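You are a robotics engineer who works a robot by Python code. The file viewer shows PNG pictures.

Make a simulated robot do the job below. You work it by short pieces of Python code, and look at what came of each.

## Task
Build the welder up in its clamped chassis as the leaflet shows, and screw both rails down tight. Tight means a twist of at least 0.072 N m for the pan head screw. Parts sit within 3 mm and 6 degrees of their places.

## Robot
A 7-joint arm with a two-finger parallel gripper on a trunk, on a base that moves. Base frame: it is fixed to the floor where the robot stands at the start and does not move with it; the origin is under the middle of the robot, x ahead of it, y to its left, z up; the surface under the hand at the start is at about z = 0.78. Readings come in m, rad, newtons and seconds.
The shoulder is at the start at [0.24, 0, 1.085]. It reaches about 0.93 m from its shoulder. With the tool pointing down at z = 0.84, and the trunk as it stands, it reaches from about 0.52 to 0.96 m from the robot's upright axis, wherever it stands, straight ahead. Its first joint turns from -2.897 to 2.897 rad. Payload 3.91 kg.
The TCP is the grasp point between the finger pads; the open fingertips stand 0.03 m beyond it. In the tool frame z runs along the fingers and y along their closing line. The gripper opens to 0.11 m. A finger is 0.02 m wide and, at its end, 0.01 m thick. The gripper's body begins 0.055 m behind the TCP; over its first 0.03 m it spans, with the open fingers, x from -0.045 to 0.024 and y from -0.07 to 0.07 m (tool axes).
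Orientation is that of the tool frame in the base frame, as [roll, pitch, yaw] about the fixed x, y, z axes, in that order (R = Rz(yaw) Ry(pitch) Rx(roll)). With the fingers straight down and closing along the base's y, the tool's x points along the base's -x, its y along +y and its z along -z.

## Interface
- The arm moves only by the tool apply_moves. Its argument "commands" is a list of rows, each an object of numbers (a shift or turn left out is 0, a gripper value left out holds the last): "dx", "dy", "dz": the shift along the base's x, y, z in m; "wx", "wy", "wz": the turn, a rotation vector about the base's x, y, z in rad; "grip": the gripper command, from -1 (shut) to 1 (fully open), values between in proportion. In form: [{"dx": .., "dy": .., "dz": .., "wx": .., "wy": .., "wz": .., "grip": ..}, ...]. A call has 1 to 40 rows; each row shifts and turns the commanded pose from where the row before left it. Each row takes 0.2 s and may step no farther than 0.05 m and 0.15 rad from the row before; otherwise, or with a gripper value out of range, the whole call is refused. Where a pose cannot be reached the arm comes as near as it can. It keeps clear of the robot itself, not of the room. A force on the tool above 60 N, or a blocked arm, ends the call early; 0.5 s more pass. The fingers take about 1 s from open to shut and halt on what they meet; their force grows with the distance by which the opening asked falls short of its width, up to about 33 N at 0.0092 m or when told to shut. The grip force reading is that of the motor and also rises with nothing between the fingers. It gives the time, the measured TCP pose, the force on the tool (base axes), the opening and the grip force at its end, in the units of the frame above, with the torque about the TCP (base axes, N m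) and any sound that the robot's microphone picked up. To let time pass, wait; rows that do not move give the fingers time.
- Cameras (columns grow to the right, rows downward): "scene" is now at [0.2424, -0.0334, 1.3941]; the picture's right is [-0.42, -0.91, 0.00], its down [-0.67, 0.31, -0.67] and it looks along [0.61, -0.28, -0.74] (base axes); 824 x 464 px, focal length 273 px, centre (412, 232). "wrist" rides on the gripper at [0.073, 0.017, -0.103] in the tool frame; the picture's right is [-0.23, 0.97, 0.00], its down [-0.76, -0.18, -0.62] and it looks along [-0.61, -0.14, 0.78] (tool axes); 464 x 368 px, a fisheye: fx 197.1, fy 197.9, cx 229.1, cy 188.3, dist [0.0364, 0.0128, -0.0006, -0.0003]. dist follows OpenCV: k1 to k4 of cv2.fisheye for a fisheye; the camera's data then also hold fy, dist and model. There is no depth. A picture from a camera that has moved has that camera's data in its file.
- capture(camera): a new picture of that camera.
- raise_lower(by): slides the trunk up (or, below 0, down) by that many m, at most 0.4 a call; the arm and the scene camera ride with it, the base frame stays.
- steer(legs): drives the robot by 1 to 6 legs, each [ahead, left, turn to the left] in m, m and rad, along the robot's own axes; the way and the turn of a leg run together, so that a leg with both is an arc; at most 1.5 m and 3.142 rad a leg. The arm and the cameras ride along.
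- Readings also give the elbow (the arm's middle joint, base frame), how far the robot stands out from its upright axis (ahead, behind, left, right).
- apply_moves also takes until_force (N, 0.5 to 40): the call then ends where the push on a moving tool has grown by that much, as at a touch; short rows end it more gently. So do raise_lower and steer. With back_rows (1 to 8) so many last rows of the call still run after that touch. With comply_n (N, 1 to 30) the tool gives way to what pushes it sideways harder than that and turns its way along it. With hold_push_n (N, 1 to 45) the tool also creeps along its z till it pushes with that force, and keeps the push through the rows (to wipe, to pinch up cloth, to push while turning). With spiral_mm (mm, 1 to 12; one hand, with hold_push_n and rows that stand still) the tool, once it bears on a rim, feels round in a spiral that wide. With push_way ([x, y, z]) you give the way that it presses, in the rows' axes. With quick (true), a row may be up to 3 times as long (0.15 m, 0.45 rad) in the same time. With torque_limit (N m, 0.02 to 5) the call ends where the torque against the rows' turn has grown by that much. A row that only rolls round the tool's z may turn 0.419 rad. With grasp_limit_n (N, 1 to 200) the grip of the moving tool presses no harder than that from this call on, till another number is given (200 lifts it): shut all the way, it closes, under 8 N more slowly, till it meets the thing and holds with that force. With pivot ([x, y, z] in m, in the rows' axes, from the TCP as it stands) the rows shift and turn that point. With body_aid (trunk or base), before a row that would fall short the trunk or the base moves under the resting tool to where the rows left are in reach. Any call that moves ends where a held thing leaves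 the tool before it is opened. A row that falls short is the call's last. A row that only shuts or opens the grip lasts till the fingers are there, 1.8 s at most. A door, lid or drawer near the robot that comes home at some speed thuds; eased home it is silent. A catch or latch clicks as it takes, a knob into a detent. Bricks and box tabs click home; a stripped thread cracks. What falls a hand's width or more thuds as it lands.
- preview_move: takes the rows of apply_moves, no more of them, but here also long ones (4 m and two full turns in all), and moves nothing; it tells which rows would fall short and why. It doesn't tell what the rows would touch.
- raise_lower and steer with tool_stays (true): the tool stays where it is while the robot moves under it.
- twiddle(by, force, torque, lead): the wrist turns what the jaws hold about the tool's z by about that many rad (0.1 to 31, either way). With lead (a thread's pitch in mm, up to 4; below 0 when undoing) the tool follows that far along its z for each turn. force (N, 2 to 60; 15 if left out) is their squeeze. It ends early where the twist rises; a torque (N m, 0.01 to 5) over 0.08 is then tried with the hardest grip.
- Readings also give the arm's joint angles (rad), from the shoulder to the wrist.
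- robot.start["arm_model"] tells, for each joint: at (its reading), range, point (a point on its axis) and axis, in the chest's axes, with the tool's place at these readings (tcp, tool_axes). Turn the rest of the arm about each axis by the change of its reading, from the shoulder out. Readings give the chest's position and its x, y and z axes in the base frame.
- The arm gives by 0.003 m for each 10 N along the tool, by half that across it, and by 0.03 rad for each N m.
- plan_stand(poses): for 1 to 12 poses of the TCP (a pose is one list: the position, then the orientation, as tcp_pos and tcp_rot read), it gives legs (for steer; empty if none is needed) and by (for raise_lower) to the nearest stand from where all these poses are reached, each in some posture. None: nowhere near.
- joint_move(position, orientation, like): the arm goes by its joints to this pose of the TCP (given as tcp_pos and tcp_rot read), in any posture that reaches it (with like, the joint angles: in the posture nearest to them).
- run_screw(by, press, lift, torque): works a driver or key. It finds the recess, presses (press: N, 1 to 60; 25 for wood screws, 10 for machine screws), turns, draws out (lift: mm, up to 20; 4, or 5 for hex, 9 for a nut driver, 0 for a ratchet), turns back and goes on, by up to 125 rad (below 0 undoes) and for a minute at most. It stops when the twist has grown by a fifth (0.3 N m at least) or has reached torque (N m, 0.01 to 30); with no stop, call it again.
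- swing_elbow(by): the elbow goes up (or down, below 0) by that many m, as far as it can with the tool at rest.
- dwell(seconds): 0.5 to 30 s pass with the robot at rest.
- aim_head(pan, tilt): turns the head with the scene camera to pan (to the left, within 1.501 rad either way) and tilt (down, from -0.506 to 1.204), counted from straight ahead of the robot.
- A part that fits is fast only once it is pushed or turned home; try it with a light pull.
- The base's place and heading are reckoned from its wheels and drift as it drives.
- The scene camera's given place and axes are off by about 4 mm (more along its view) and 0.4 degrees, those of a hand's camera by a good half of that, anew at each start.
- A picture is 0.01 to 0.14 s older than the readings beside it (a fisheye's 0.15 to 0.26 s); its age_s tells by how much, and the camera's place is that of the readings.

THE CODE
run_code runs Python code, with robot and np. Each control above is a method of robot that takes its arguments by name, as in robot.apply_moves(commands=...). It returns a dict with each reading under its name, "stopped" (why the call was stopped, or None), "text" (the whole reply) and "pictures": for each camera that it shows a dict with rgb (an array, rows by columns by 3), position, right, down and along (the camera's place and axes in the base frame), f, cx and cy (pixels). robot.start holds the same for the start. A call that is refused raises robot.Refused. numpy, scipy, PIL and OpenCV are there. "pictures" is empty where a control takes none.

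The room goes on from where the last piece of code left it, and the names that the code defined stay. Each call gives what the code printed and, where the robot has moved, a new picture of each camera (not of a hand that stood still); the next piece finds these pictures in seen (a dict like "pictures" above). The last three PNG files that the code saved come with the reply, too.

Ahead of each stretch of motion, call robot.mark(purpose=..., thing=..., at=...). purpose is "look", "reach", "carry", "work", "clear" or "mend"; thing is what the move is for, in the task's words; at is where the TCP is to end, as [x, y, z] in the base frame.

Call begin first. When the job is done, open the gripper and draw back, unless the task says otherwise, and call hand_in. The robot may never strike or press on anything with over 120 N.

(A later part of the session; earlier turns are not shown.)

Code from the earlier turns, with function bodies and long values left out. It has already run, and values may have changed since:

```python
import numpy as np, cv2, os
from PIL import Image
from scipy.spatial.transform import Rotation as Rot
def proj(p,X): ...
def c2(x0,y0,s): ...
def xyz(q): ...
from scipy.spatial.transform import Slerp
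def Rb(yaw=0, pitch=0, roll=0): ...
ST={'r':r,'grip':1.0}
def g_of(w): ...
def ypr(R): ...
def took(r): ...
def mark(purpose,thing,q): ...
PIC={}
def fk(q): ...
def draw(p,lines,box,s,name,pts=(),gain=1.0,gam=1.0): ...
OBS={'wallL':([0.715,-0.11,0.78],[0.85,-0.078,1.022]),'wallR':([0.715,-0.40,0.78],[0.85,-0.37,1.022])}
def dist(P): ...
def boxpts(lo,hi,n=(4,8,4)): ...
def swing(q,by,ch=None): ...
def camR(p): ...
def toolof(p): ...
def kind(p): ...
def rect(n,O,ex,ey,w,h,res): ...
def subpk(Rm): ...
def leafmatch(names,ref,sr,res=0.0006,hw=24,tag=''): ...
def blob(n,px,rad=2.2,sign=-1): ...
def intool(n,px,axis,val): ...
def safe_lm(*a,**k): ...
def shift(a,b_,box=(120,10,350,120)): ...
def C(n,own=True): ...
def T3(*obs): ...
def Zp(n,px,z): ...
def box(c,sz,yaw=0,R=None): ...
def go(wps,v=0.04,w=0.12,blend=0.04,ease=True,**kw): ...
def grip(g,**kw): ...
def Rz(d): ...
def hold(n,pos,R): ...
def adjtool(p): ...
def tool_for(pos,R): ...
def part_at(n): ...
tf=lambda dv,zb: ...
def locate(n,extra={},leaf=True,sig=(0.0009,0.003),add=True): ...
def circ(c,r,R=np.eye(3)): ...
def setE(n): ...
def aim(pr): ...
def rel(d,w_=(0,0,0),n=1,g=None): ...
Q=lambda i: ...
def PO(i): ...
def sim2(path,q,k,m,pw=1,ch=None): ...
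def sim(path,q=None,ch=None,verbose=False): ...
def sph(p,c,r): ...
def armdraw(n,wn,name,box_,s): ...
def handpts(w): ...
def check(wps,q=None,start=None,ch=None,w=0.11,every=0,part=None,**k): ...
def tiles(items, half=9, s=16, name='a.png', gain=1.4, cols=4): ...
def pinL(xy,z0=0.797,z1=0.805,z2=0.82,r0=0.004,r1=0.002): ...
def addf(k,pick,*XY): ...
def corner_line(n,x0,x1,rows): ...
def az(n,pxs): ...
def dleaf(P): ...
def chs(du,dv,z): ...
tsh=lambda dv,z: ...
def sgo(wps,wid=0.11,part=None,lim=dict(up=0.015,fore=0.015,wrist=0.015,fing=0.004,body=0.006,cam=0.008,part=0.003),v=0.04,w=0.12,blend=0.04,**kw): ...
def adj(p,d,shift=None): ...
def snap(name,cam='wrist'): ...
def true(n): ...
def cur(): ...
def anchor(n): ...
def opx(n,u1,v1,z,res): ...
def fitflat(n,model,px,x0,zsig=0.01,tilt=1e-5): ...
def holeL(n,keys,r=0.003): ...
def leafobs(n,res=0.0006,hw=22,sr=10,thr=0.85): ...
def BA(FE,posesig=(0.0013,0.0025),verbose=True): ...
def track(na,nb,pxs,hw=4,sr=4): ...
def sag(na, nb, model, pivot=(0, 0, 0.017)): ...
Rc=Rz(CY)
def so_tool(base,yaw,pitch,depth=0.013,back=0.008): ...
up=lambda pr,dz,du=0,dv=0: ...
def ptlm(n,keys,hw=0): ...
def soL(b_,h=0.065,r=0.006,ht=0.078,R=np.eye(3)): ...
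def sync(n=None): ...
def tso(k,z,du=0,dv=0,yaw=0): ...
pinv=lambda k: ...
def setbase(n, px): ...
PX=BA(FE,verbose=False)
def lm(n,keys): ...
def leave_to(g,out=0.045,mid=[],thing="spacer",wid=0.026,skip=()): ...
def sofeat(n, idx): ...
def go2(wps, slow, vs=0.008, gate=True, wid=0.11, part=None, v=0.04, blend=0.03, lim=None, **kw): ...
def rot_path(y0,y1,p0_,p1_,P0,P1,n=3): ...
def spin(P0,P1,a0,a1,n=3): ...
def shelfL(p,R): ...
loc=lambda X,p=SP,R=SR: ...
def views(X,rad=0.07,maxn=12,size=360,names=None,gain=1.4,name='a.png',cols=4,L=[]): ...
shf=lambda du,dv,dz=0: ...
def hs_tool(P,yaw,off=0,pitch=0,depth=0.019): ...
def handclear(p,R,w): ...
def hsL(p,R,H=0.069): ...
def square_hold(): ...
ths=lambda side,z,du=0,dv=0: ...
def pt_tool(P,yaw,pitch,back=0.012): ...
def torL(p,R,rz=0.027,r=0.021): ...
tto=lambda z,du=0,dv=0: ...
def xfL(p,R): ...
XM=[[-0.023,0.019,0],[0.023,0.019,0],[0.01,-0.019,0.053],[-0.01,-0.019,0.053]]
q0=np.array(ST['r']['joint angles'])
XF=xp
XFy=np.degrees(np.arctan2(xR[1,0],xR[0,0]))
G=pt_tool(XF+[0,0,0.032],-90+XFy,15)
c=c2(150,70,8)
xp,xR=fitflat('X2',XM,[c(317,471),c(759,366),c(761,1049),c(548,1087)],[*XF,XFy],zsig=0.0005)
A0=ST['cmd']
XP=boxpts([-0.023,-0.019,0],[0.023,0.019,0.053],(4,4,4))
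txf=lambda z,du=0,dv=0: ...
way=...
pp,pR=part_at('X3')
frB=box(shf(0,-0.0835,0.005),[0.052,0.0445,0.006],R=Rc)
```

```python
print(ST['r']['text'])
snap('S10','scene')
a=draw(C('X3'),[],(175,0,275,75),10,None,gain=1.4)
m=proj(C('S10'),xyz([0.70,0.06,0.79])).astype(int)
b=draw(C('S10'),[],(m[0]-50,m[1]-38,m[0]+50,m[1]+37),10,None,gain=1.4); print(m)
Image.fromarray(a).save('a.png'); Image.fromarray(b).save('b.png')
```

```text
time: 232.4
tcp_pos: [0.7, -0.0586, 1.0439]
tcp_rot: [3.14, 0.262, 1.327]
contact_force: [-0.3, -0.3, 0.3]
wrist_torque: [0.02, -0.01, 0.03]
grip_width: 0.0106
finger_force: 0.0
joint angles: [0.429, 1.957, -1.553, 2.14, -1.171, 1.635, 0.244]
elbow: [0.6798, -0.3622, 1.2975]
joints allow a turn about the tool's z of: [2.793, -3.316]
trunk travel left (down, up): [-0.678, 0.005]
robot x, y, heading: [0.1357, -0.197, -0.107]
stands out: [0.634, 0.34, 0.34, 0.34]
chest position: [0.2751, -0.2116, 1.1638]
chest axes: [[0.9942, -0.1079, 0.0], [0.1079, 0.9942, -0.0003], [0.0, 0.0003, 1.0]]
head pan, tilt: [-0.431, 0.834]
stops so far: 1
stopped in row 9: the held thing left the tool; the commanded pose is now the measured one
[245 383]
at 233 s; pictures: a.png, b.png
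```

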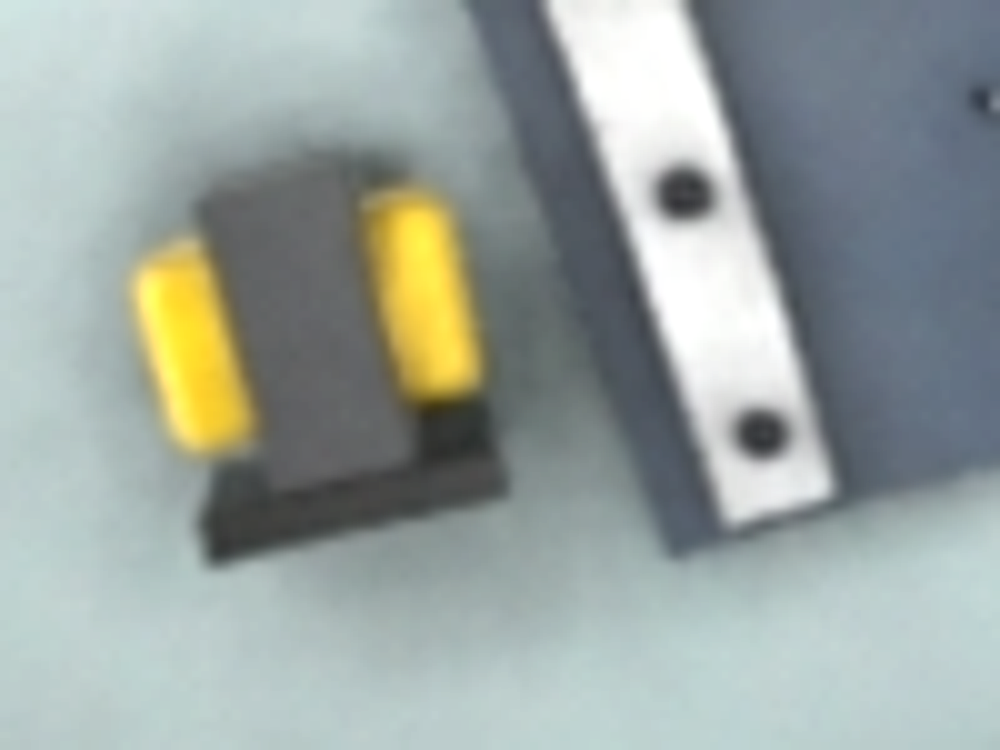

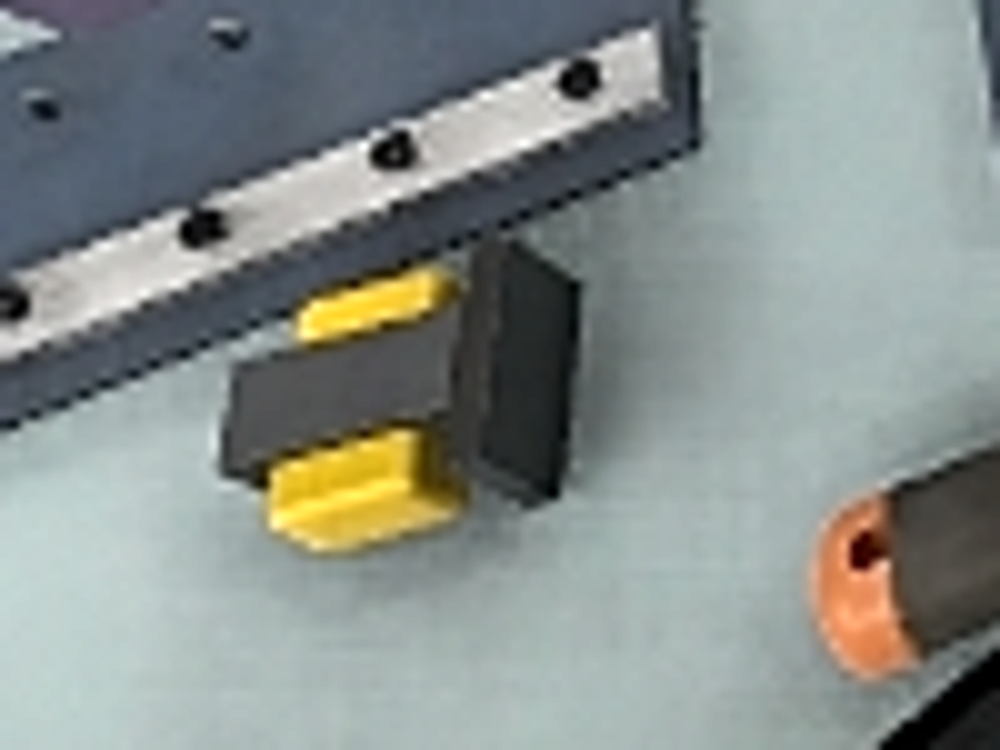

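```python
c=c2(175,0,10)
P=[Zp('X3',c(*p),0.8165) for p in [(196,208),(347,172),(415,462),(270,492),(212,567),(510,492)]]; print(np.array(P))
s=c2(195,345,10); print([Zp('S10',s(*p),0.8165) for p in [(222,470),(237,366),(498,240),(482,455)]])
d=P[5]-P[4]; LY=np.degrees(np.arctan2(d[1],d[0])); d2=(P[0]+P[1])/2-(P[4]+P[5])/2; print(LY,np.degrees(np.arctan2(d2[1],d2[0]))-90,np.linalg.norm(d),np.linalg.norm(d2))
LY=(LY+np.degrees(np.arctan2(d2[1],d2[0]))-90)/2
LR=Rz(LY)@Rot.from_euler('x',-90,degrees=True).as_matrix(); LP=(P[4]+P[5])/2-[0,0,0.019]
print(LP,LR[:,2])
draw(C('X3'),xfL(LP,LR),(175,0,275,75),10,'a.png',gain=1.4)
OBS['table']=([0.578,-0.8,0.7],[1.2,0.6,0.7785]); OBS['rack']=([0.742,0.0,0.77],[0.85,0.33,0.80]); OBS['card']=([0.775,0.21,0.77],[0.81,0.28,0.83]); OBS['drv']=([0.612,-0.21,0.77],[0.655,0.01,0.81])
ST['cmd']=true('X3')
cen=LP+LR@[0,0,0.028]
for th in (40,46):
    G=pt_tool(cen,-90+LY,th,back=0.012)
    print('pick',th,handclear(*G,0.064))
    q1,e=check([(G[0]-0.08*G[1][:,2],G[1]),G],w=0.064)
    for u_,v_,yw in ((0.67,0.15,0),(0.67,0.22,0),(0.68,0.2,-25),(0.68,0.15,-35)):
        c1=np.array([u_,v_,0.7785+0.028]); G2=pt_tool(c1,-90+yw,th-90,back=0.012); G3=pt_tool(c1,-90+yw,15,back=0.012)
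        print('  ',u_,v_,yw,end=' '); check([up(G,0.04),pt_tool((cen+c1)/2+[0,0,0.05],-90+(LY+yw)/2,th-45),up(G2,0.03),G2,pt_tool(c1,-90+yw,-15),G3],q=q1,start=e,w=0.064)
```

```text
[[0.6973 0.1044 0.8165]
 [0.7182 0.1008 0.8165]
 [0.711  0.0573 0.8165]
 [0.6897 0.0612 0.8165]
 [0.677  0.054  0.8165]
 [0.7223 0.0478 0.8165]]
[array([0.6983, 0.1055, 0.8165]), array([0.7189, 0.103 , 0.8165]), array([0.7227, 0.0506, 0.8165]), array([0.6785, 0.0556, 0.8165])]
-7.786686613822039 -8.878534909506257 0.04571867027849754 0.05235227441280564
[0.6997 0.0509 0.7975] [0.1449 0.9894 0.    ]
pick 40 {'fing': 0.0, 'body': 0.038, 'cam': 0.0068}
rows 9 min {'up': 0.082, 'fore': 0.081, 'wrist': 0.102, 'fing': 0.0, 'body': 0.038, 'cam': 0.006} maxerr 0.0001 qend [-0.17  1.64 -2.17  1.62 -1.3   1.64  0.28] el [ 0.748 -0.08   1.169]
   0.67 0.15 0 rows 26 min {'up': -0.002, 'fore': -0.028, 'wrist': 0.026, 'fing': 0.0, 'body': 0.029, 'cam': 0.008} maxerr 0.0001 qend [-0.1   1.69 -2.04  1.85 -1.49  1.33  0.34] el [ 0.752 -0.102  1.19 ]
   0.67 0.22 0 rows 26 min {'up': 0.028, 'fore': -0.04, 'wrist': 0.088, 'fing': 0.0, 'body': 0.029, 'cam': 0.008} maxerr 0.0001 qend [-0.28  1.66 -2.03  1.62 -1.41  1.36  0.28] el [ 0.734 -0.041  1.181]
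   0.68 0.2 -25 rows 27 min {'up': -0.011, 'fore': -0.04, 'wrist': 0.114, 'fing': 0.0, 'body': 0.043, 'cam': 0.008} maxerr 0.0420 qend [-0.1   1.38 -1.76  1.63 -1.62  1.61  0.64] el [ 0.745 -0.101  1.09 ]
   0.68 0.15 -35 rows 27 min {'up': -0.022, 'fore': -0.04, 'wrist': 0.102, 'fing': 0.0, 'body': 0.043, 'cam': 0.008} maxerr 0.1717 qend [ 0.08  1.21 -1.65  1.78 -1.75  1.76  0.78] el [ 0.737 -0.163  1.035]
pick 46 {'fing': 0.0, 'body': 0.0309, 'cam': 0.0012}
rows 9 min {'up': 0.085, 'fore': 0.092, 'wrist': 0.087, 'fing': 0.0, 'body': 0.031, 'cam': 0.001} maxerr 0.0001 qend [-0.26  1.65 -2.24  1.53 -1.22  1.69  0.24] el [ 0.739 -0.051  1.17 ]
   0.67 0.15 0 rows 26 min {'up': 0.031, 'fore': -0.024, 'wrist': 0.039, 'fing': 0.0, 'body': 0.038, 'cam': 0.005} maxerr 0.0000 qend [-0.13  1.74 -2.09  1.85 -1.44  1.27  0.33] el [ 0.748 -0.093  1.207]
   0.67 0.22 0 rows 26 min {'up': 0.073, 'fore': -0.037, 'wrist': 0.101, 'fing': 0.0, 'body': 0.038, 'cam': 0.005} maxerr 0.0000 qend [-0.31  1.72 -2.09  1.62 -1.35  1.3   0.27] el [ 0.729 -0.032  1.198]
   0.68 0.2 -25 rows 26 min {'up': 0.083, 'fore': -0.022, 'wrist': 0.101, 'fing': 0.0, 'body': 0.039, 'cam': 0.005} maxerr 0.0001 qend [-0.19  1.65 -2.02  1.63 -1.35  1.33  0.61] el [ 0.745 -0.072  1.177]
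   0.68 0.15 -35 rows 26 min {'up': 0.05, 'fore': -0.01, 'wrist': 0.101, 'fing': 0.0, 'body': 0.039, 'cam': 0.005} maxerr 0.0297 qend [-0.01  1.6  -1.96  1.78 -1.43  1.36  0.79] el [ 0.758 -0.134  1.161]
at 233 s; pictures: a.png
```

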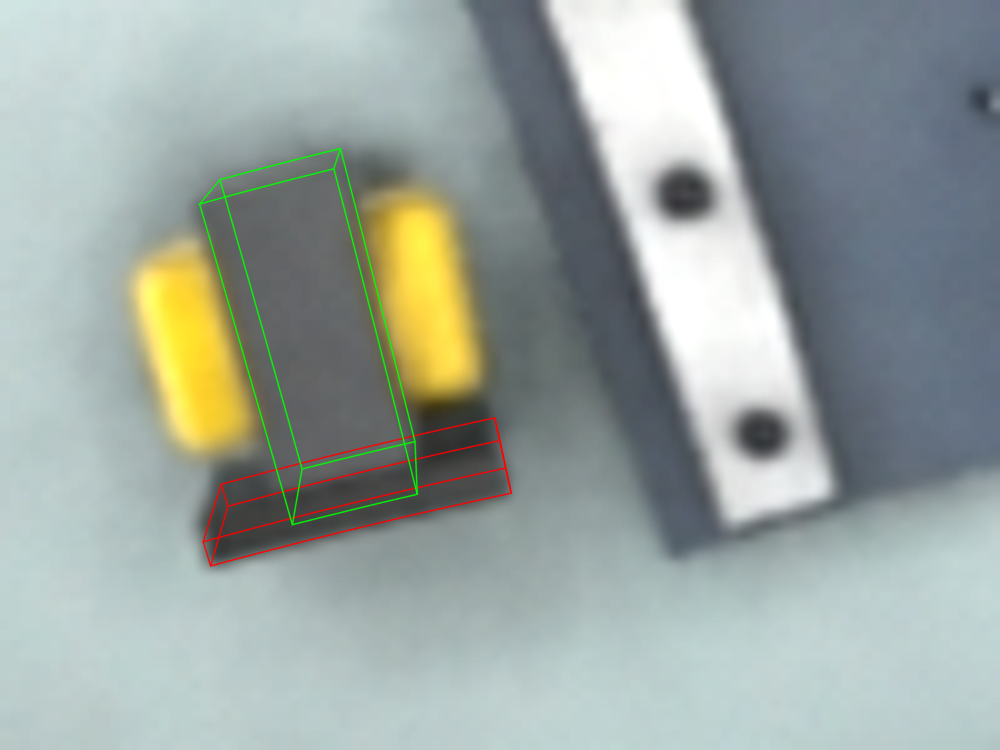

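```python
c=c2(175,0,10)
print('plate edge',Zp('X3',c(668,552),0.7854),Zp('X3',c(470,5),0.7854),'strip',Zp('X3',c(728,528),0.795),Zp('X3',c(836,497),0.795))
for pit in (-8,-12,-16,-20,-24):
    g=pt_tool(shf(0,-0.0835,0.002+0.026),-270.45,pit); print(pit,g[0],handclear(*g,0.058),handclear(g[0]+[0,0,0.02],g[1],0.046),handclear(g[0]+[0,0,0.05],g[1],0.046))
OBS['rack']=([0.746,0.015,0.77],[0.85,0.33,0.7854]); OBS['strip']=([0.755,0.02,0.77],[0.773,0.18,0.805])
th=42
G=pt_tool(cen,-90+LY,th,back=0.012); print('pick',handclear(*G,0.056))
q1,e=check([(G[0]-0.08*G[1][:,2],G[1]),G],w=0.056)
for u_,v_,yw in ((0.67,0.12,-215),(0.67,0.12,-235),(0.68,0.09,-180),(0.68,0.15,-180),(0.69,0.15,-150),(0.67,0.12,40)):
    c1=np.array([u_,v_,0.7785+0.028]); G2=pt_tool(c1,yw,th-90); G3=pt_tool(c1,yw,-15)
    S=Slerp([0,1],Rot.from_matrix([G[1],G2[1]]))
    mid=[((cen+(c1-cen)*t)+[0,0,0.05]-0.018*S([t])[0].as_matrix()[:,2],S([t])[0].as_matrix()) for t in (0.25,0.5,0.75)]
    print('  ',u_,v_,yw,end=' '); check([up(G,0.04)]+mid+[up(G2,0.03),G2,G3],q=q1,start=e,w=0.056)
```

```text
plate edge [0.742  0.0214 0.7854] [0.7429 0.1159 0.7854] strip [0.7522 0.025  0.795 ] [0.7703 0.0246 0.795 ]
-8 [ 0.7793 -0.3304  0.9276] {'fing': 0.0125, 'body': 0.0138, 'cam': 0.0028} {'fing': 0.0194, 'body': 0.0265, 'cam': 0.0221} {'fing': 0.0242, 'body': 0.0271, 'cam': 0.0517}
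-12 [ 0.7793 -0.3292  0.9274] {'fing': 0.012, 'body': 0.0098, 'cam': 0.0068} {'fing': 0.0167, 'body': 0.0298, 'cam': 0.0266} {'fing': 0.0231, 'body': 0.0323, 'cam': 0.0561}
-16 [ 0.7793 -0.3279  0.9271] {'fing': 0.0087, 'body': 0.0056, 'cam': 0.0117} {'fing': 0.0138, 'body': 0.0256, 'cam': 0.0304} {'fing': 0.0221, 'body': 0.0375, 'cam': 0.0597}
-20 [ 0.7793 -0.3267  0.9267] {'fing': 0.0043, 'body': 0.001, 'cam': 0.0168} {'fing': 0.0111, 'body': 0.021, 'cam': 0.0352} {'fing': 0.0212, 'body': 0.0427, 'cam': 0.0634}
-24 [ 0.7793 -0.3256  0.9262] {'fing': 0.0, 'body': 0.0, 'cam': 0.0219} {'fing': 0.0082, 'body': 0.0162, 'cam': 0.0402} {'fing': 0.0203, 'body': 0.0462, 'cam': 0.0675}
pick {'fing': 0.0034, 'body': 0.0307, 'cam': 0.0059}
rows 9 min {'up': 0.083, 'fore': 0.087, 'wrist': 0.097, 'fing': 0.003, 'body': 0.031, 'cam': 0.006} maxerr 0.0001 qend [-0.2   1.65 -2.19  1.59 -1.27  1.65  0.27] el [ 0.745 -0.07   1.17 ]
   0.67 0.12 -215 rows 28 min {'up': 0.086, 'fore': 0.052, 'wrist': 0.112, 'fing': 0.005, 'body': 0.039, 'cam': 0.007} maxerr 0.0137 qend [ 0.04  1.6  -1.99  2.09 -1.87  1.43  2.74] el [ 0.76  -0.151  1.161]
   0.67 0.12 -235 rows 30 min {'up': 0.094, 'fore': 0.096, 'wrist': 0.112, 'fing': 0.005, 'body': 0.039, 'cam': 0.007} maxerr 0.1264 qend [-0.36  2.08 -2.48  2.03 -1.38  0.85  3.  ] el [ 0.695 -0.035  1.316]
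   0.68 0.09 -180 rows 25 min {'up': 0.081, 'fore': 0.042, 'wrist': 0.112, 'fing': 0.005, 'body': 0.029, 'cam': 0.007} maxerr 0.0000 qend [ 0.16  1.7  -2.08  2.25 -2.04  1.25  2.21] el [ 0.759 -0.198  1.192]
   0.68 0.15 -180 rows 25 min {'up': 0.092, 'fore': 0.068, 'wrist': 0.112, 'fing': 0.005, 'body': 0.039, 'cam': 0.007} maxerr 0.0000 qend [ 0.01  1.67 -2.04  2.1  -1.96  1.26  2.2 ] el [ 0.759 -0.143  1.185]
   0.69 0.15 -150 rows 23 min {'up': 0.079, 'fore': 0.009, 'wrist': 0.112, 'fing': 0.005, 'body': 0.039, 'cam': 0.007} maxerr 0.0001 qend [ 0.07  1.75 -2.1   2.14 -2.01  1.05  1.7 ] el [ 0.757 -0.165  1.21 ]
   0.67 0.12 40 rows 31 min {'up': 0.02, 'fore': 0.021, 'wrist': 0.093, 'fing': 0.005, 'body': 0.028, 'cam': 0.007} maxerr 0.0000 qend [ 0.09  1.62 -1.98  1.89 -1.41  1.29 -2.11] el [ 0.761 -0.171  1.166]
at 233 s; pictures: none, as the robot has not moved
```

```python
OBS['rack']=([0.742,0.02,0.77],[0.85,0.33,0.7854]); OBS['strip']=([0.752,0.024,0.77],[0.772,0.18,0.805])
th=40
G=pt_tool(cen+[0,0,0.001],-90+LY,th,back=0.011); print(handclear(*G,0.056))
mark("mend","transformer",G[0])
bk=lambda G,d:(G[0]-d*G[1][:,2],G[1])
go2([(np.array([0.712,0.14,0.92]),Rb(-98,33),g_of(0.057)),bk(G,0.08)],[bk(G,0.05)],vs=0.012,wid=0.057,lim=dict(cam=0.005))
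sync('X4')
draw(C('X4'),xfL(LP,LR),(140,30,340,210),7,'a.png',gain=1.4,pts=[PX[k] for k in PX if k.startswith(('jig','bolt')) or k in('so1b','so2b')])
```

```text
{'fing': 0.0006, 'body': 0.0348, 'cam': 0.007}
rows 8 min {'up': 0.1, 'fore': 0.112, 'wrist': 0.139, 'fing': 0.018, 'body': 0.064, 'cam': 0.027} maxerr 0.0001 qend [-0.22  1.68 -2.11  1.56 -1.24  1.71  0.26] el [ 0.742 -0.062  1.186]
t 235.1 tcp [0.7092 0.1216 0.8501] ypr [-98.14  39.71  -0.32] F [ 0.2 -0.2 -0.2] T [-0.    0.01  0.02] w 0.0566 ff 0.2 stop None
   q [-0.195, 1.642, -2.053, 1.559, -1.288, 1.759, 0.269] elbow [ 0.7452 -0.0706  1.1717] trunk [-0.678, 0.005]
   >> joints allow a turn about the tool's z of: [2.793, -3.316]
   >> stops so far: 1
   reading - aim mm [-1.  -0.8 -1.3]
at 235 s; pictures: scene, wrist, a.png
```

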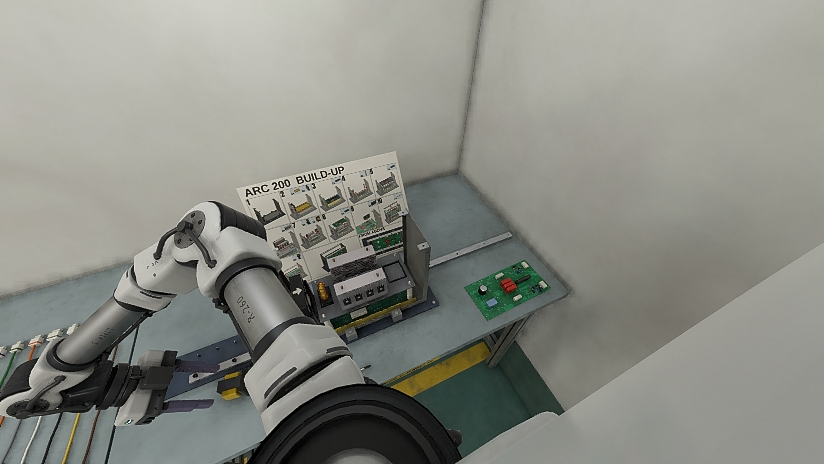

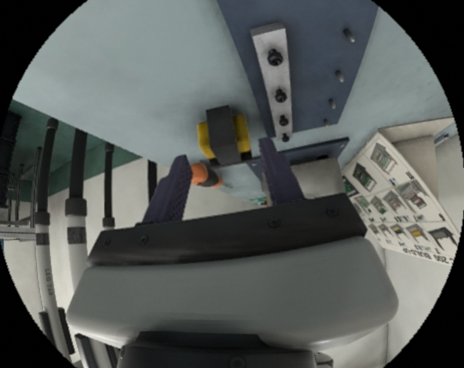

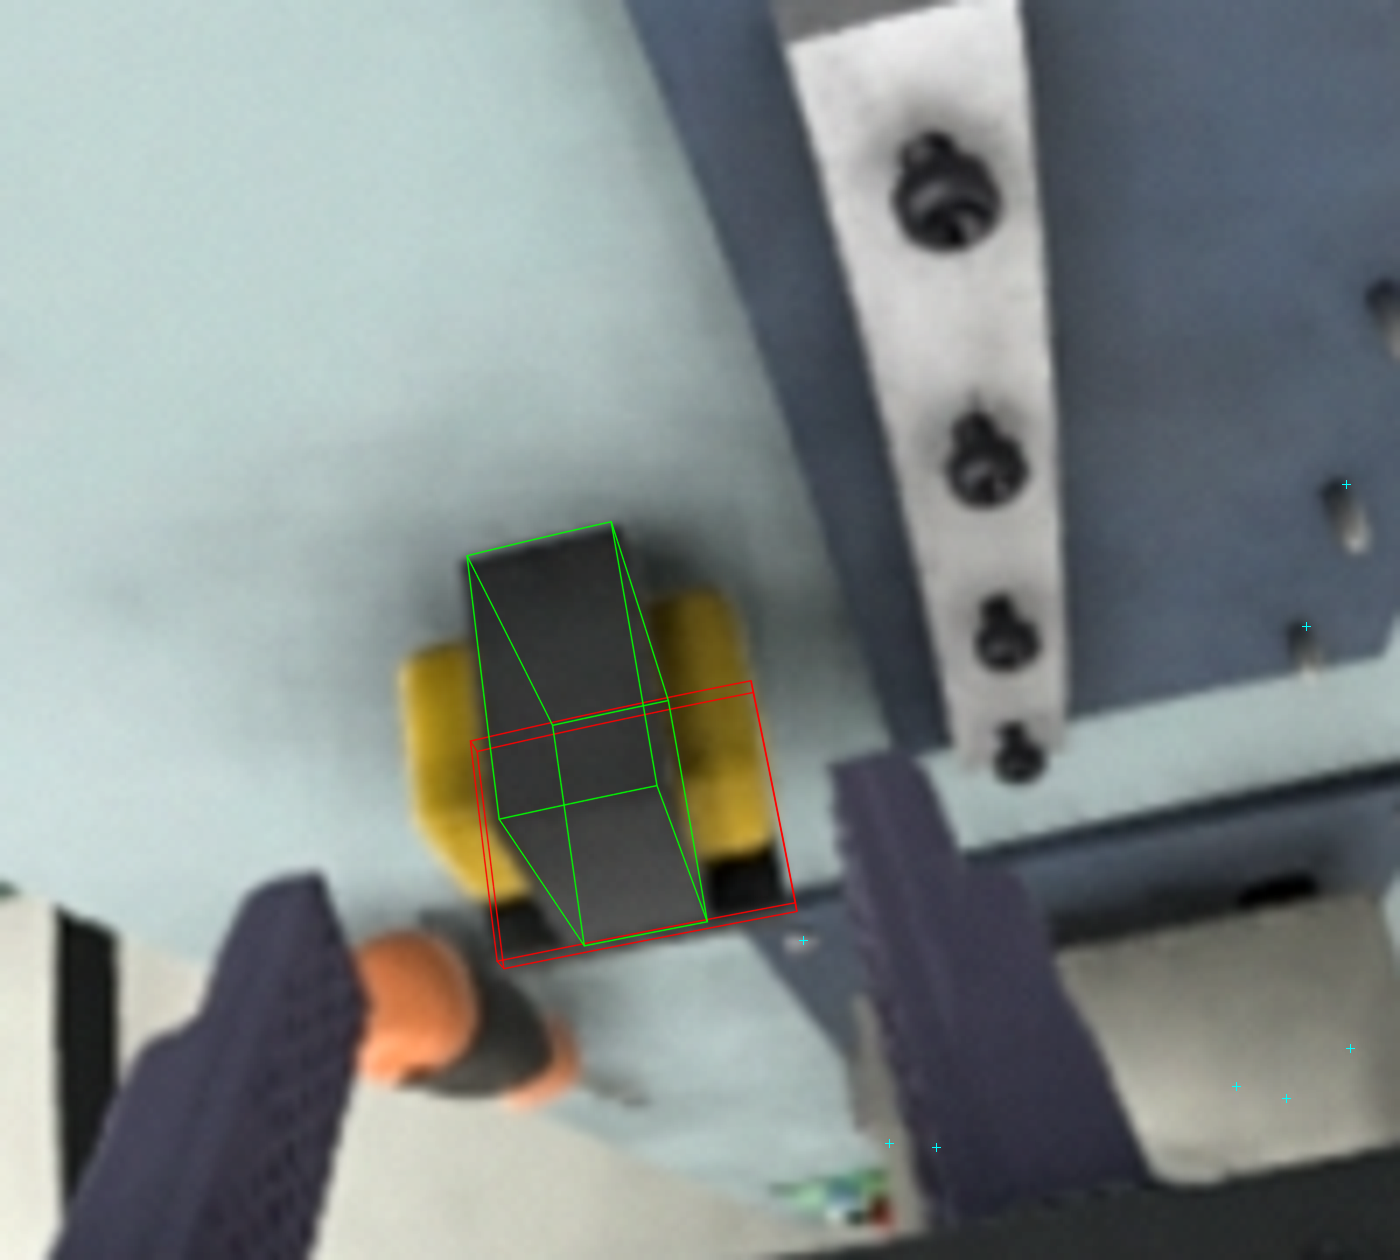

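```python
c=c2(140,30,7)
locate('X4',{'so2b':c(1337,492),'so1b':c(1301,634),'jigLN':c(799,942)},add=False)
anchor('X4')
G=pt_tool(cen+[0,-0.002,0.003],-90+LY,th,back=0.009); print(handclear(*G,0.055))
go([(*bk(G,0.03),g_of(0.055)),G],v=0.01,blend=0.003)
sync('X5')
grip(-1,grasp_limit_n=200)
sync('X6')
go([up(G,0.02)],v=0.006)
r=took(robot.dwell(seconds=0.6))
sync('X7')
ims=[draw(C(n),xfL(LP,LR) if n!='X7' else [],(160,90,300,230),5,None,gain=1.6) for n in ('X5','X6','X7')]
Image.fromarray(np.hstack(ims)).save('a.png')
```

```text
X4 leaf 51 rms 0.17 {'so2b': [0.17, -0.06], 'so1b': [-0.39, -0.43], 'jigLN': [-0.01, 0.03]}
   tool [0.7108 0.1235 0.8506] [-98.1   39.93  -0.04] corr mm [-0.5  1.3 -1.3] deg [-0.09 -0.04  0.06] ('true-aim mm', array([ 0.7,  1. , -0.8]), array([0.07, 0.02, 0.21]))
{'fing': 0.0017, 'body': 0.0383, 'cam': 0.0068}
t 237.0 tcp [0.7044 0.0882 0.8168] ypr [-98.65  39.88  -0.09] F [ 0.3 -0.2 -0.6] T [-0.01 -0.02  0.01] w 0.0549 ff 0.1 stop None
   q [-0.134, 1.609, -2.105, 1.632, -1.339, 1.696, 0.298] elbow [ 0.7511 -0.0915  1.1598] trunk [-0.678, 0.005]
   >> joints allow a turn about the tool's z of: [2.793, -3.316]
   >> stops so far: 1
   reading - aim mm [-1.3 -1.7  0.2] deg [ 0.13  0.05 -0.38]
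t 237.9 tcp [0.7044 0.0883 0.8169] ypr [-98.65  39.88  -0.09] F [-0.1 -0.7  0. ] T [0.02 0.02 0.02] w 0.0457 ff 33.0 stop None
   q [-0.134, 1.611, -2.105, 1.632, -1.339, 1.696, 0.298] elbow [ 0.7511 -0.0915  1.1598] trunk [-0.678, 0.005]
   >> mean force: [-0.22, -0.31, 0.01]
   >> joints allow a turn about the tool's z of: [2.793, -3.316]
   >> stops so far: 1
t 239.3 tcp [0.706  0.0887 0.8369] ypr [-98.65  39.76  -0.09] F [ 0.2  0.1 -3.6] T [ 0.03 -0.01  0.02] w 0.0457 ff 32.7 stop None
   q [-0.12, 1.644, -2.08, 1.658, -1.314, 1.716, 0.302] elbow [ 0.75   -0.1001  1.1746] trunk [-0.678, 0.005]
   >> joints allow a turn about the tool's z of: [2.793, -3.316]
   >> stops so far: 1
   reading - aim mm [ 0.3 -1.2  0.3] deg [ 0.24  0.03 -0.38]
t 239.9 tcp [0.7061 0.0886 0.8366] ypr [-98.65  39.88  -0.09] F [-1.   0.3 -2.9] T [ 0.08  0.01 -0.02] w 0.0457 ff 33.3 stop None
   q [-0.12, 1.642, -2.082, 1.658, -1.314, 1.716, 0.302] elbow [ 0.75   -0.1001  1.1746] trunk [-0.678, 0.005]
   >> mean force: [-0.18, -0.31, -2.63]
   >> stops so far: 1
at 240 s; pictures: scene, wrist
```

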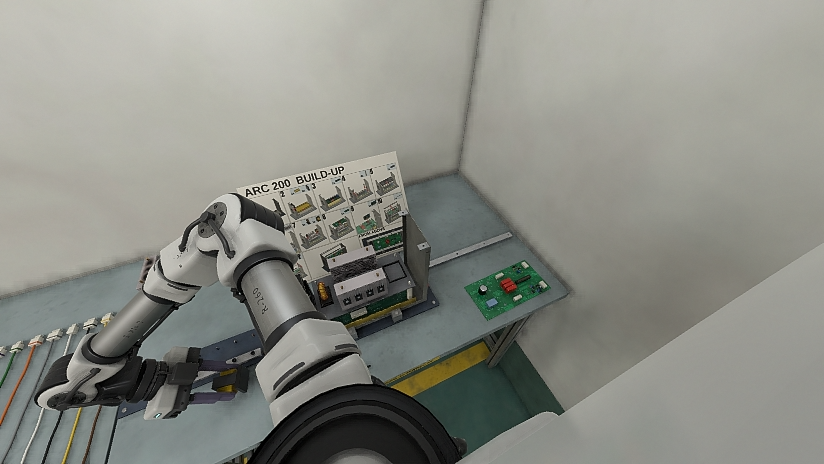

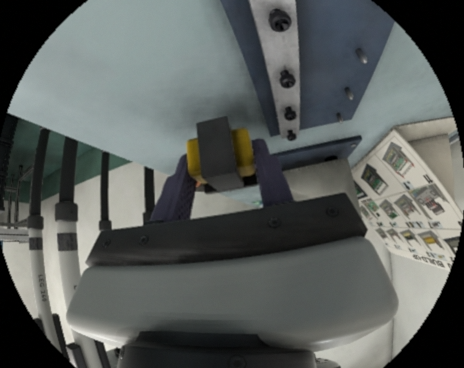

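```python
snap('X8')
ims=[draw(C(n),xfL(LP,LR) if n=='X6' else [],(170,105,280,205),6,None,gain=1.6) for n in ('X6','X7')]
Image.fromarray(np.hstack(ims)).save('a.png')
def shiftof(n0,n1,box_):
    x0,y0,x1,y1=box_; g=lambda n:cv2.cvtColor(PIC[n]['rgb'],cv2.COLOR_RGB2GRAY).astype(np.float32)[y0:y1,x0:x1]
    W=np.eye(2,3,dtype=np.float32); cc,W=cv2.findTransformECC(g(n0),g(n1),W,cv2.MOTION_TRANSLATION,(3,100,1e-5),None,3); return round(cc,3),np.round(W[:,2],2)
print(shiftof('X6','X7',(192,135,250,180)))
hold('X6',LP,LR); square_hold(); print(ST['held'][0])
c1=np.array([0.68,0.125,0.7785]); UR=Rz(-90)
G2=tool_for(c1,UR); print(G2[0],ypr(G2[1]))
A0=ST['cmd']; S=Slerp([0,1],Rot.from_matrix([A0[1],G2[1]])); gp=lambda R,p:(np.array(p)-0.02*R[:,2],R)
mid=[gp(S([t])[0].as_matrix(),cen+(c1+[0,0,0.028]-cen)*t+[0,0,0.04]) for t in (0.15,0.4,0.65,0.9)]
G3=pt_tool(c1+[0,0,0.024],-180,15); 
ob=OBS.pop('table'); check(mid+[up(G2,0.015),G2,pt_tool(c1+[0,0,0.027],-180,-17),G3],w=0.06,part=None,every=3); OBS['table']=ob
check(mid+[up(G2,0.015)],w=0.046,part=XP)
```

```text
(0.932, array([0.08, 0.62], dtype=float32))
squared by deg [ 0.4  -0.    0.33]
[-0.0169  0.0006  0.0396]
[0.6605 0.1256 0.8169] [180.    -50.107  -0.   ]
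0 [0.7049 0.0908 0.8396] [-0.12  1.66 -2.09  1.68 -1.31  1.68  0.34] el [ 0.752 -0.096  1.179] err 0.0000 {'fing': 0.01, 'cam': 0.018}
3 [0.6997 0.0959 0.8552] [-0.04  1.75 -2.05  1.85 -1.39  1.52  0.65] el [ 0.754 -0.124  1.212] err 0.0000 {'fing': 0.026}
6 [0.6925 0.1011 0.8594] [ 0.01  1.81 -2.04  2.02 -1.55  1.37  1.05] el [ 0.752 -0.142  1.234] err 0.0000 {'fing': 0.038}
9 [0.6851 0.1064 0.8608] [ 0.02  1.83 -2.05  2.17 -1.8   1.32  1.5 ] el [ 0.751 -0.146  1.241] err 0.0000 {}
12 [0.6774 0.1125 0.8611] [-0.02  1.8  -2.08  2.27 -2.07  1.42  1.96] el [ 0.752 -0.133  1.23 ] err 0.0000 {}
15 [0.6683 0.1203 0.8559] [-0.12  1.73 -2.15  2.3  -2.28  1.63  2.39] el [ 0.75  -0.097  1.202] err 0.0000 {}
18 [0.6611 0.1256 0.8204] [-0.22  1.63 -2.24  2.23 -2.39  1.72  2.65] el [ 0.744 -0.066  1.164] err 0.0000 {}
21 [0.6707 0.1252 0.8209] [-0.02  1.68 -2.11  2.21 -2.18  1.4   2.4 ] el [ 0.758 -0.134  1.183] err 0.0000 {}
24 [0.678  0.125  0.8217] [ 0.13  1.66 -2.02  2.1  -1.84  1.19  2.05] el [ 0.76  -0.185  1.18 ] err 0.0000 {}
27 [0.6838 0.125  0.8201] [ 0.2   1.57 -1.95  1.93 -1.48  1.18  1.68] el [ 0.759 -0.211  1.151] err 0.0000 {'fore': 0.026}
28 [0.6847 0.125  0.8199] [ 0.21  1.56 -1.94  1.9  -1.43  1.19  1.64] el [ 0.758 -0.213  1.145] err 0.0000 {'fore': 0.021}
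rows 29 min {'up': 0.076, 'fore': 0.021, 'wrist': 0.133, 'fing': 0.01, 'body': 0.053, 'cam': 0.018} maxerr 0.0001 qend [ 0.21  1.56 -1.94  1.9  -1.43  1.19  1.64] el [ 0.758 -0.213  1.145]
rows 19 min {'up': 0.082, 'fore': 0.076, 'wrist': 0.133, 'fing': 0.016, 'body': 0.054, 'cam': 0.018, 'part': 0.015} maxerr 0.0000 qend [-0.25  1.64 -2.25  2.24 -2.39  1.78  2.68] el [ 0.74  -0.056  1.167]
at 240 s; pictures: a.png
```

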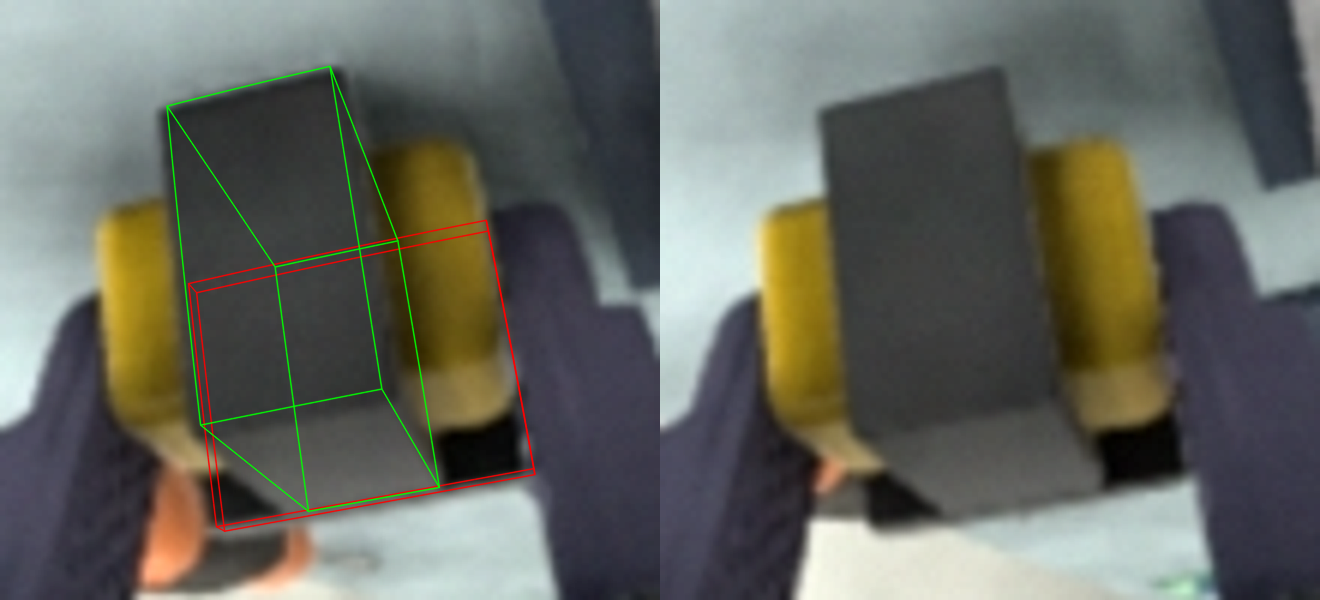

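```python
mark("mend","transformer",G2[0])
go2(mid+[up(G2,0.02)],[up(G2,0.008)],vs=0.006,wid=0.046,part=XP,blend=0.01,v=0.02)
sync('X9'); print(shiftof('X7','X9',(200,140,245,175)))
if ST['r']['grip_width']>0.04 and not ST['r']['stopped']:
    r=go([up(G2,-0.005)],v=0.003,ease=False,until_force=4); ST['cmd']=None
sync('X10'); print(part_at('X10')[0],ypr(part_at('X10')[1]))
draw(C('X10'),xfL(*part_at('X10')),(150,80,300,215),8,'a.png',gain=1.6)
```

```text
rows 19 min {'up': 0.08, 'fore': 0.077, 'wrist': 0.134, 'fing': 0.016, 'body': 0.047, 'cam': 0.018, 'part': 0.008} maxerr 0.0000 qend [-0.26  1.64 -2.27  2.23 -2.4   1.77  2.69] el [ 0.739 -0.052  1.165]
t 244.4 tcp [0.6587 0.1231 0.826 ] ypr [-179.67  -50.13    0.21] F [ 0.3  0.7 -3.1] T [0.   0.06 0.  ] w 0.0457 ff 32.6 stop None
   q [-0.218, 1.595, -2.236, 2.241, -2.44, 1.819, 2.644] elbow [ 0.7451 -0.0645  1.1517] trunk [-0.678, 0.005]
   >> joints allow a turn about the tool's z of: [0.698, -5.934]
   >> stops so far: 1
   reading - aim mm [-1.8 -2.5  1.1]
(0.794, array([-0.46,  4.47], dtype=float32))
t 245.9 tcp [0.6587 0.1225 0.8177] ypr [-179.61  -50.13    0.21] F [-1.1  0.2 -2.6] T [ 0.02  0.02 -0.01] w 0.0457 ff 32.8 stop stopped in row 5: the force on the tool changed by as much as was asked; the commanded pose now lies on the row's line, as far along as the tool got
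   q [-0.223, 1.581, -2.248, 2.229, -2.452, 1.813, 2.646] elbow [ 0.7456 -0.0652  1.1456] trunk [-0.678, 0.004]
   >> joints allow a turn about the tool's z of: [0.698, -5.934]
   >> stops so far: 1
   >> stopped in row 5: the force on the tool changed by as much as was asked; the commanded pose now lies on the row's line, as far along as the tool got
[0.6789 0.1235 0.7796] [ 90.1354   0.0176 179.9289]
at 246 s; pictures: scene, wrist, a.png
```

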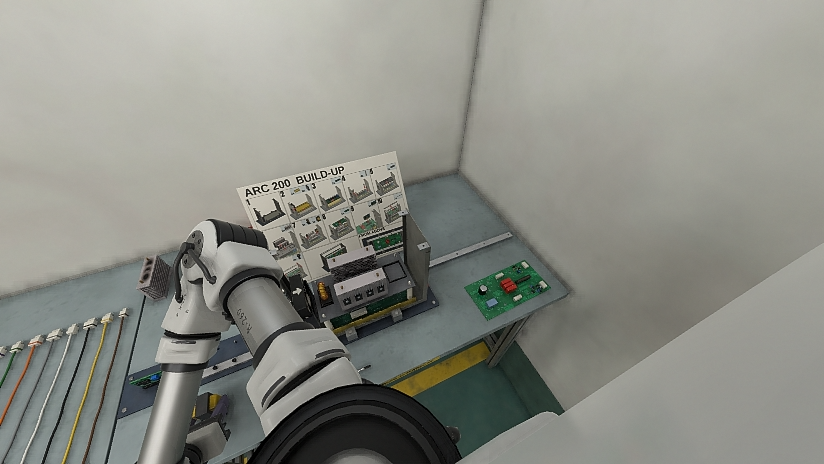

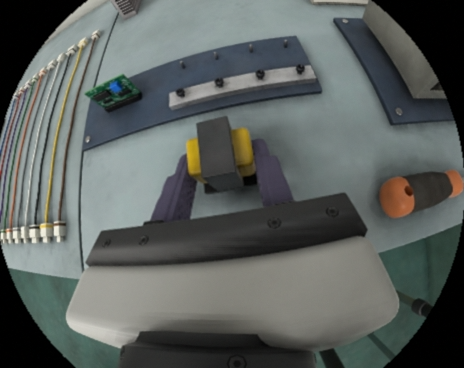

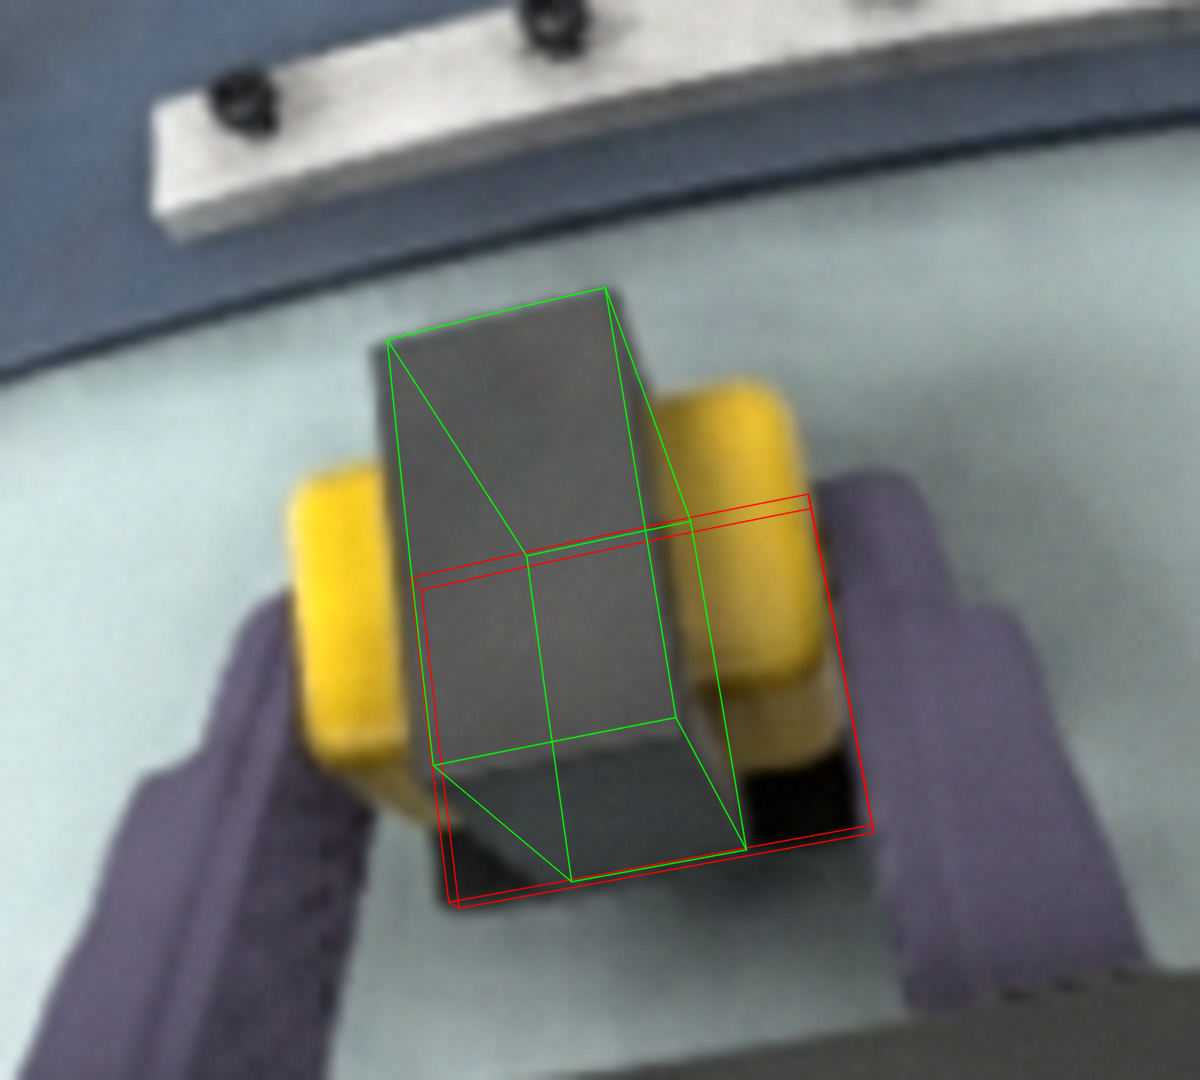

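```python
anchor('X10'); pp,pR=part_at('X10'); c1=np.array([pp[0]-0.0005,pp[1],0.7785])
grip(g_of(0.06))
G3=pt_tool(c1+[0,0,0.027],-180,15)
mark("mend","transformer",G3[0])
ob=OBS.pop('table')
try: sgo([pt_tool(c1+[0,0,0.029],-180,-17),G3],wid=0.06,blend=0.002)
finally: OBS['table']=ob
sync('X11')
XF,XFy=c1,-90
draw(C('X11'),xfL(XF,Rz(XFy)),(150,70,310,230),8,'a.png',gain=1.5)
```

```text
t 246.4 tcp [0.6588 0.1226 0.8178] ypr [-179.61  -50.13    0.21] F [-0.5  0.7 -0.3] T [-0.01 -0.02 -0.01] w 0.0599 ff 0.1 stop None
   q [-0.223, 1.581, -2.248, 2.227, -2.452, 1.813, 2.646] elbow [ 0.7456 -0.0652  1.1456] trunk [-0.678, 0.004]
   >> mean force: [0.15, -0.37, -1.26]
   >> joints allow a turn about the tool's z of: [0.698, -5.934]
   >> stops so far: 1
rows 12 min {'up': 0.066, 'fore': 0.019, 'wrist': 0.155, 'fing': 0.052, 'body': 0.05, 'cam': 0.087} maxerr 0.0000 qend [ 0.22  1.54 -1.93  1.91 -1.45  1.21  1.64] el [ 0.757 -0.217  1.141]
t 249.3 tcp [0.6814 0.1229 0.8234] ypr [179.99  14.95   0.03] F [-0.2 -0.5 -0.3] T [ 0.06  0.01 -0.03] w 0.0599 ff 0.1 stop None
   q [0.237, 1.496, -1.89, 1.915, -1.487, 1.267, 1.651] elbow [ 0.7555 -0.2224  1.1247] trunk [-0.678, 0.004]
   >> joints allow a turn about the tool's z of: [1.396, -4.538]
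   >> stops so far: 1
   reading - aim mm [-1.7 -0.6  0.5] deg [-0.03 -0.05 -0.  ]
at 249 s; pictures: scene, wrist, a.png
```

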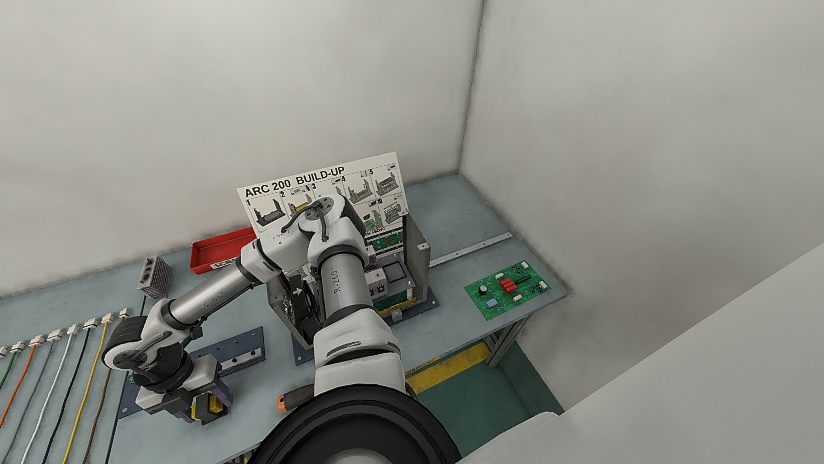

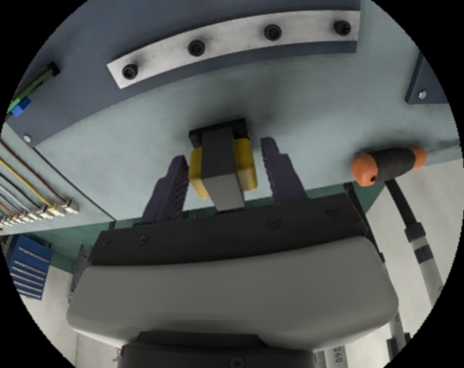

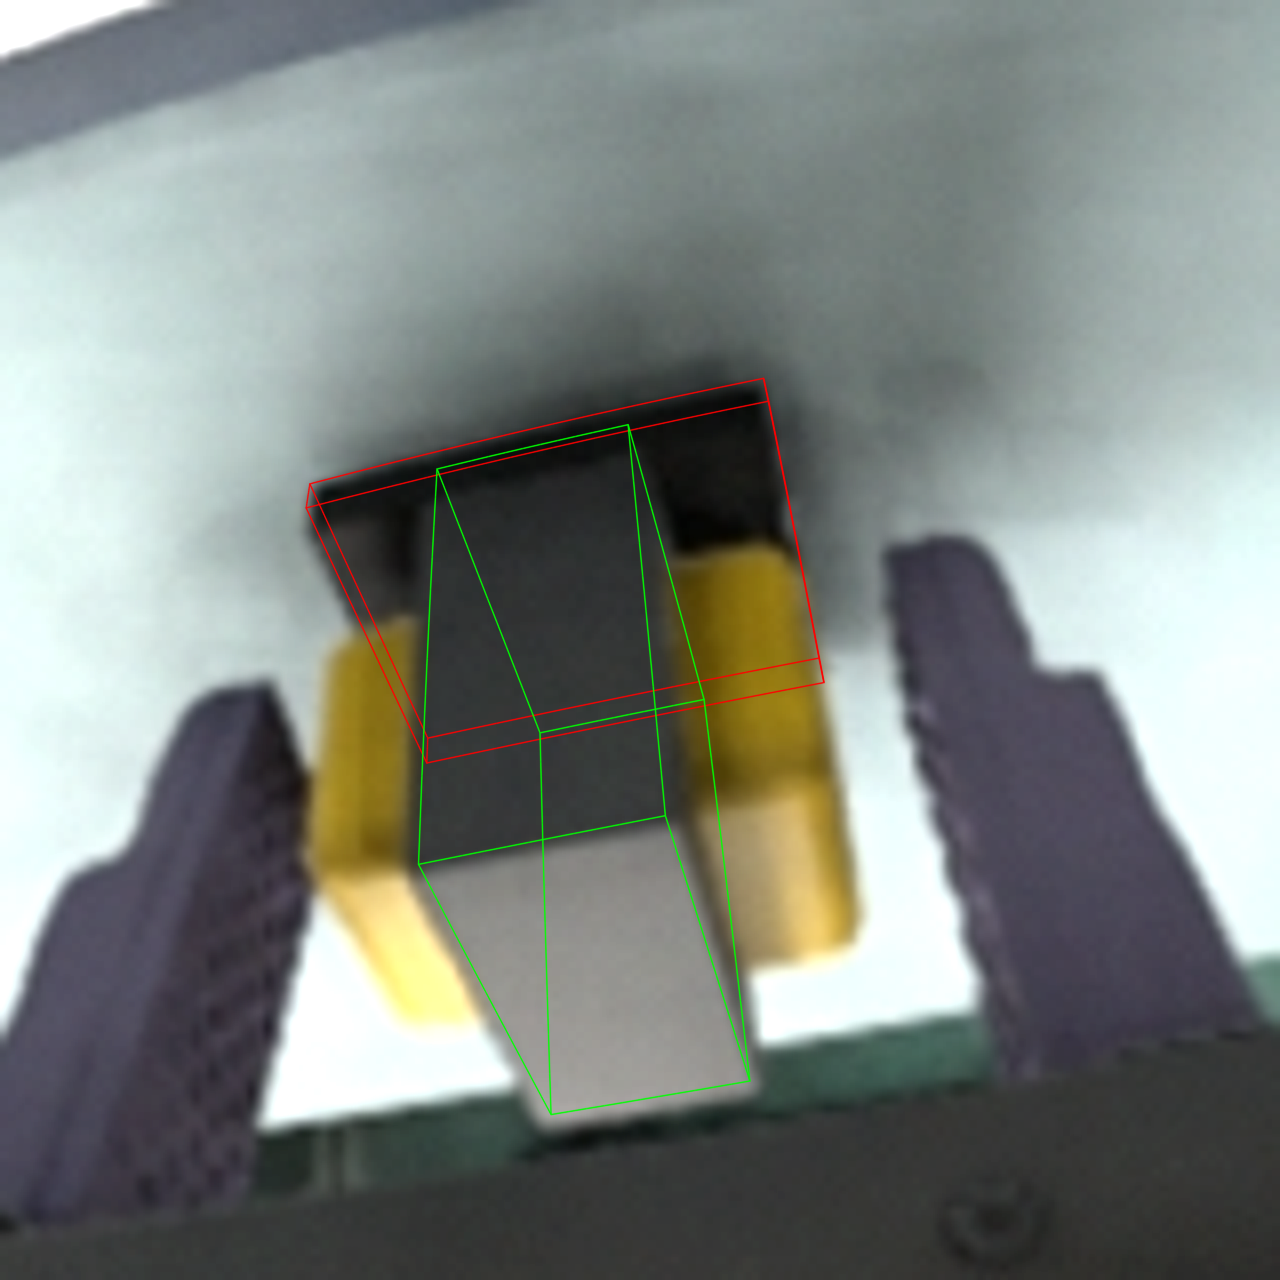

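```python
grip(-1)
sync('X12'); anchor('X12'); A0=ST['cmd']
mark("carry","transformer",shf(0,-0.0835,0.047))
go([up(A0,0.03)],v=0.008)
sync('X13'); print(shiftof('X12','X13',(200,145,245,195)))
ims=[draw(C(n),xfL(XF,Rz(XFy)) if n=='X12' else [],(175,105,275,225),7,None,gain=1.6) for n in ('X12','X13')]
Image.fromarray(np.hstack(ims)).save('a.png')
```

```text
t 250.5 tcp [0.6814 0.1229 0.8234] ypr [179.99  14.84   0.03] F [-0.   0.1  0.4] T [-0.02 -0.   -0.04] w 0.0457 ff 32.7 stop None
   q [0.237, 1.496, -1.89, 1.915, -1.487, 1.267, 1.653] elbow [ 0.7555 -0.2224  1.1247] trunk [-0.678, 0.004]
   >> mean force: [-0.08, 0.04, 0.2]
   >> joints allow a turn about the tool's z of: [1.396, -4.538]
   >> stops so far: 1
t 252.1 tcp [0.6832 0.1228 0.8546] ypr [179.99  14.84   0.15] F [-0.2  0.7 -3.1] T [ 0.04 -0.01  0.  ] w 0.0457 ff 33.2 stop None
   q [0.246, 1.538, -1.841, 1.941, -1.438, 1.3, 1.662] elbow [ 0.7581 -0.2257  1.1417] trunk [-0.678, 0.004]
   >> joints allow a turn about the tool's z of: [1.396, -4.538]
   >> stops so far: 1
   reading - aim mm [ 0.3 -0.6  1.4] deg [-0.17 -0.1   0.14]
(0.994, array([-0.03,  0.05], dtype=float32))
at 252 s; pictures: scene, wrist, a.png
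```

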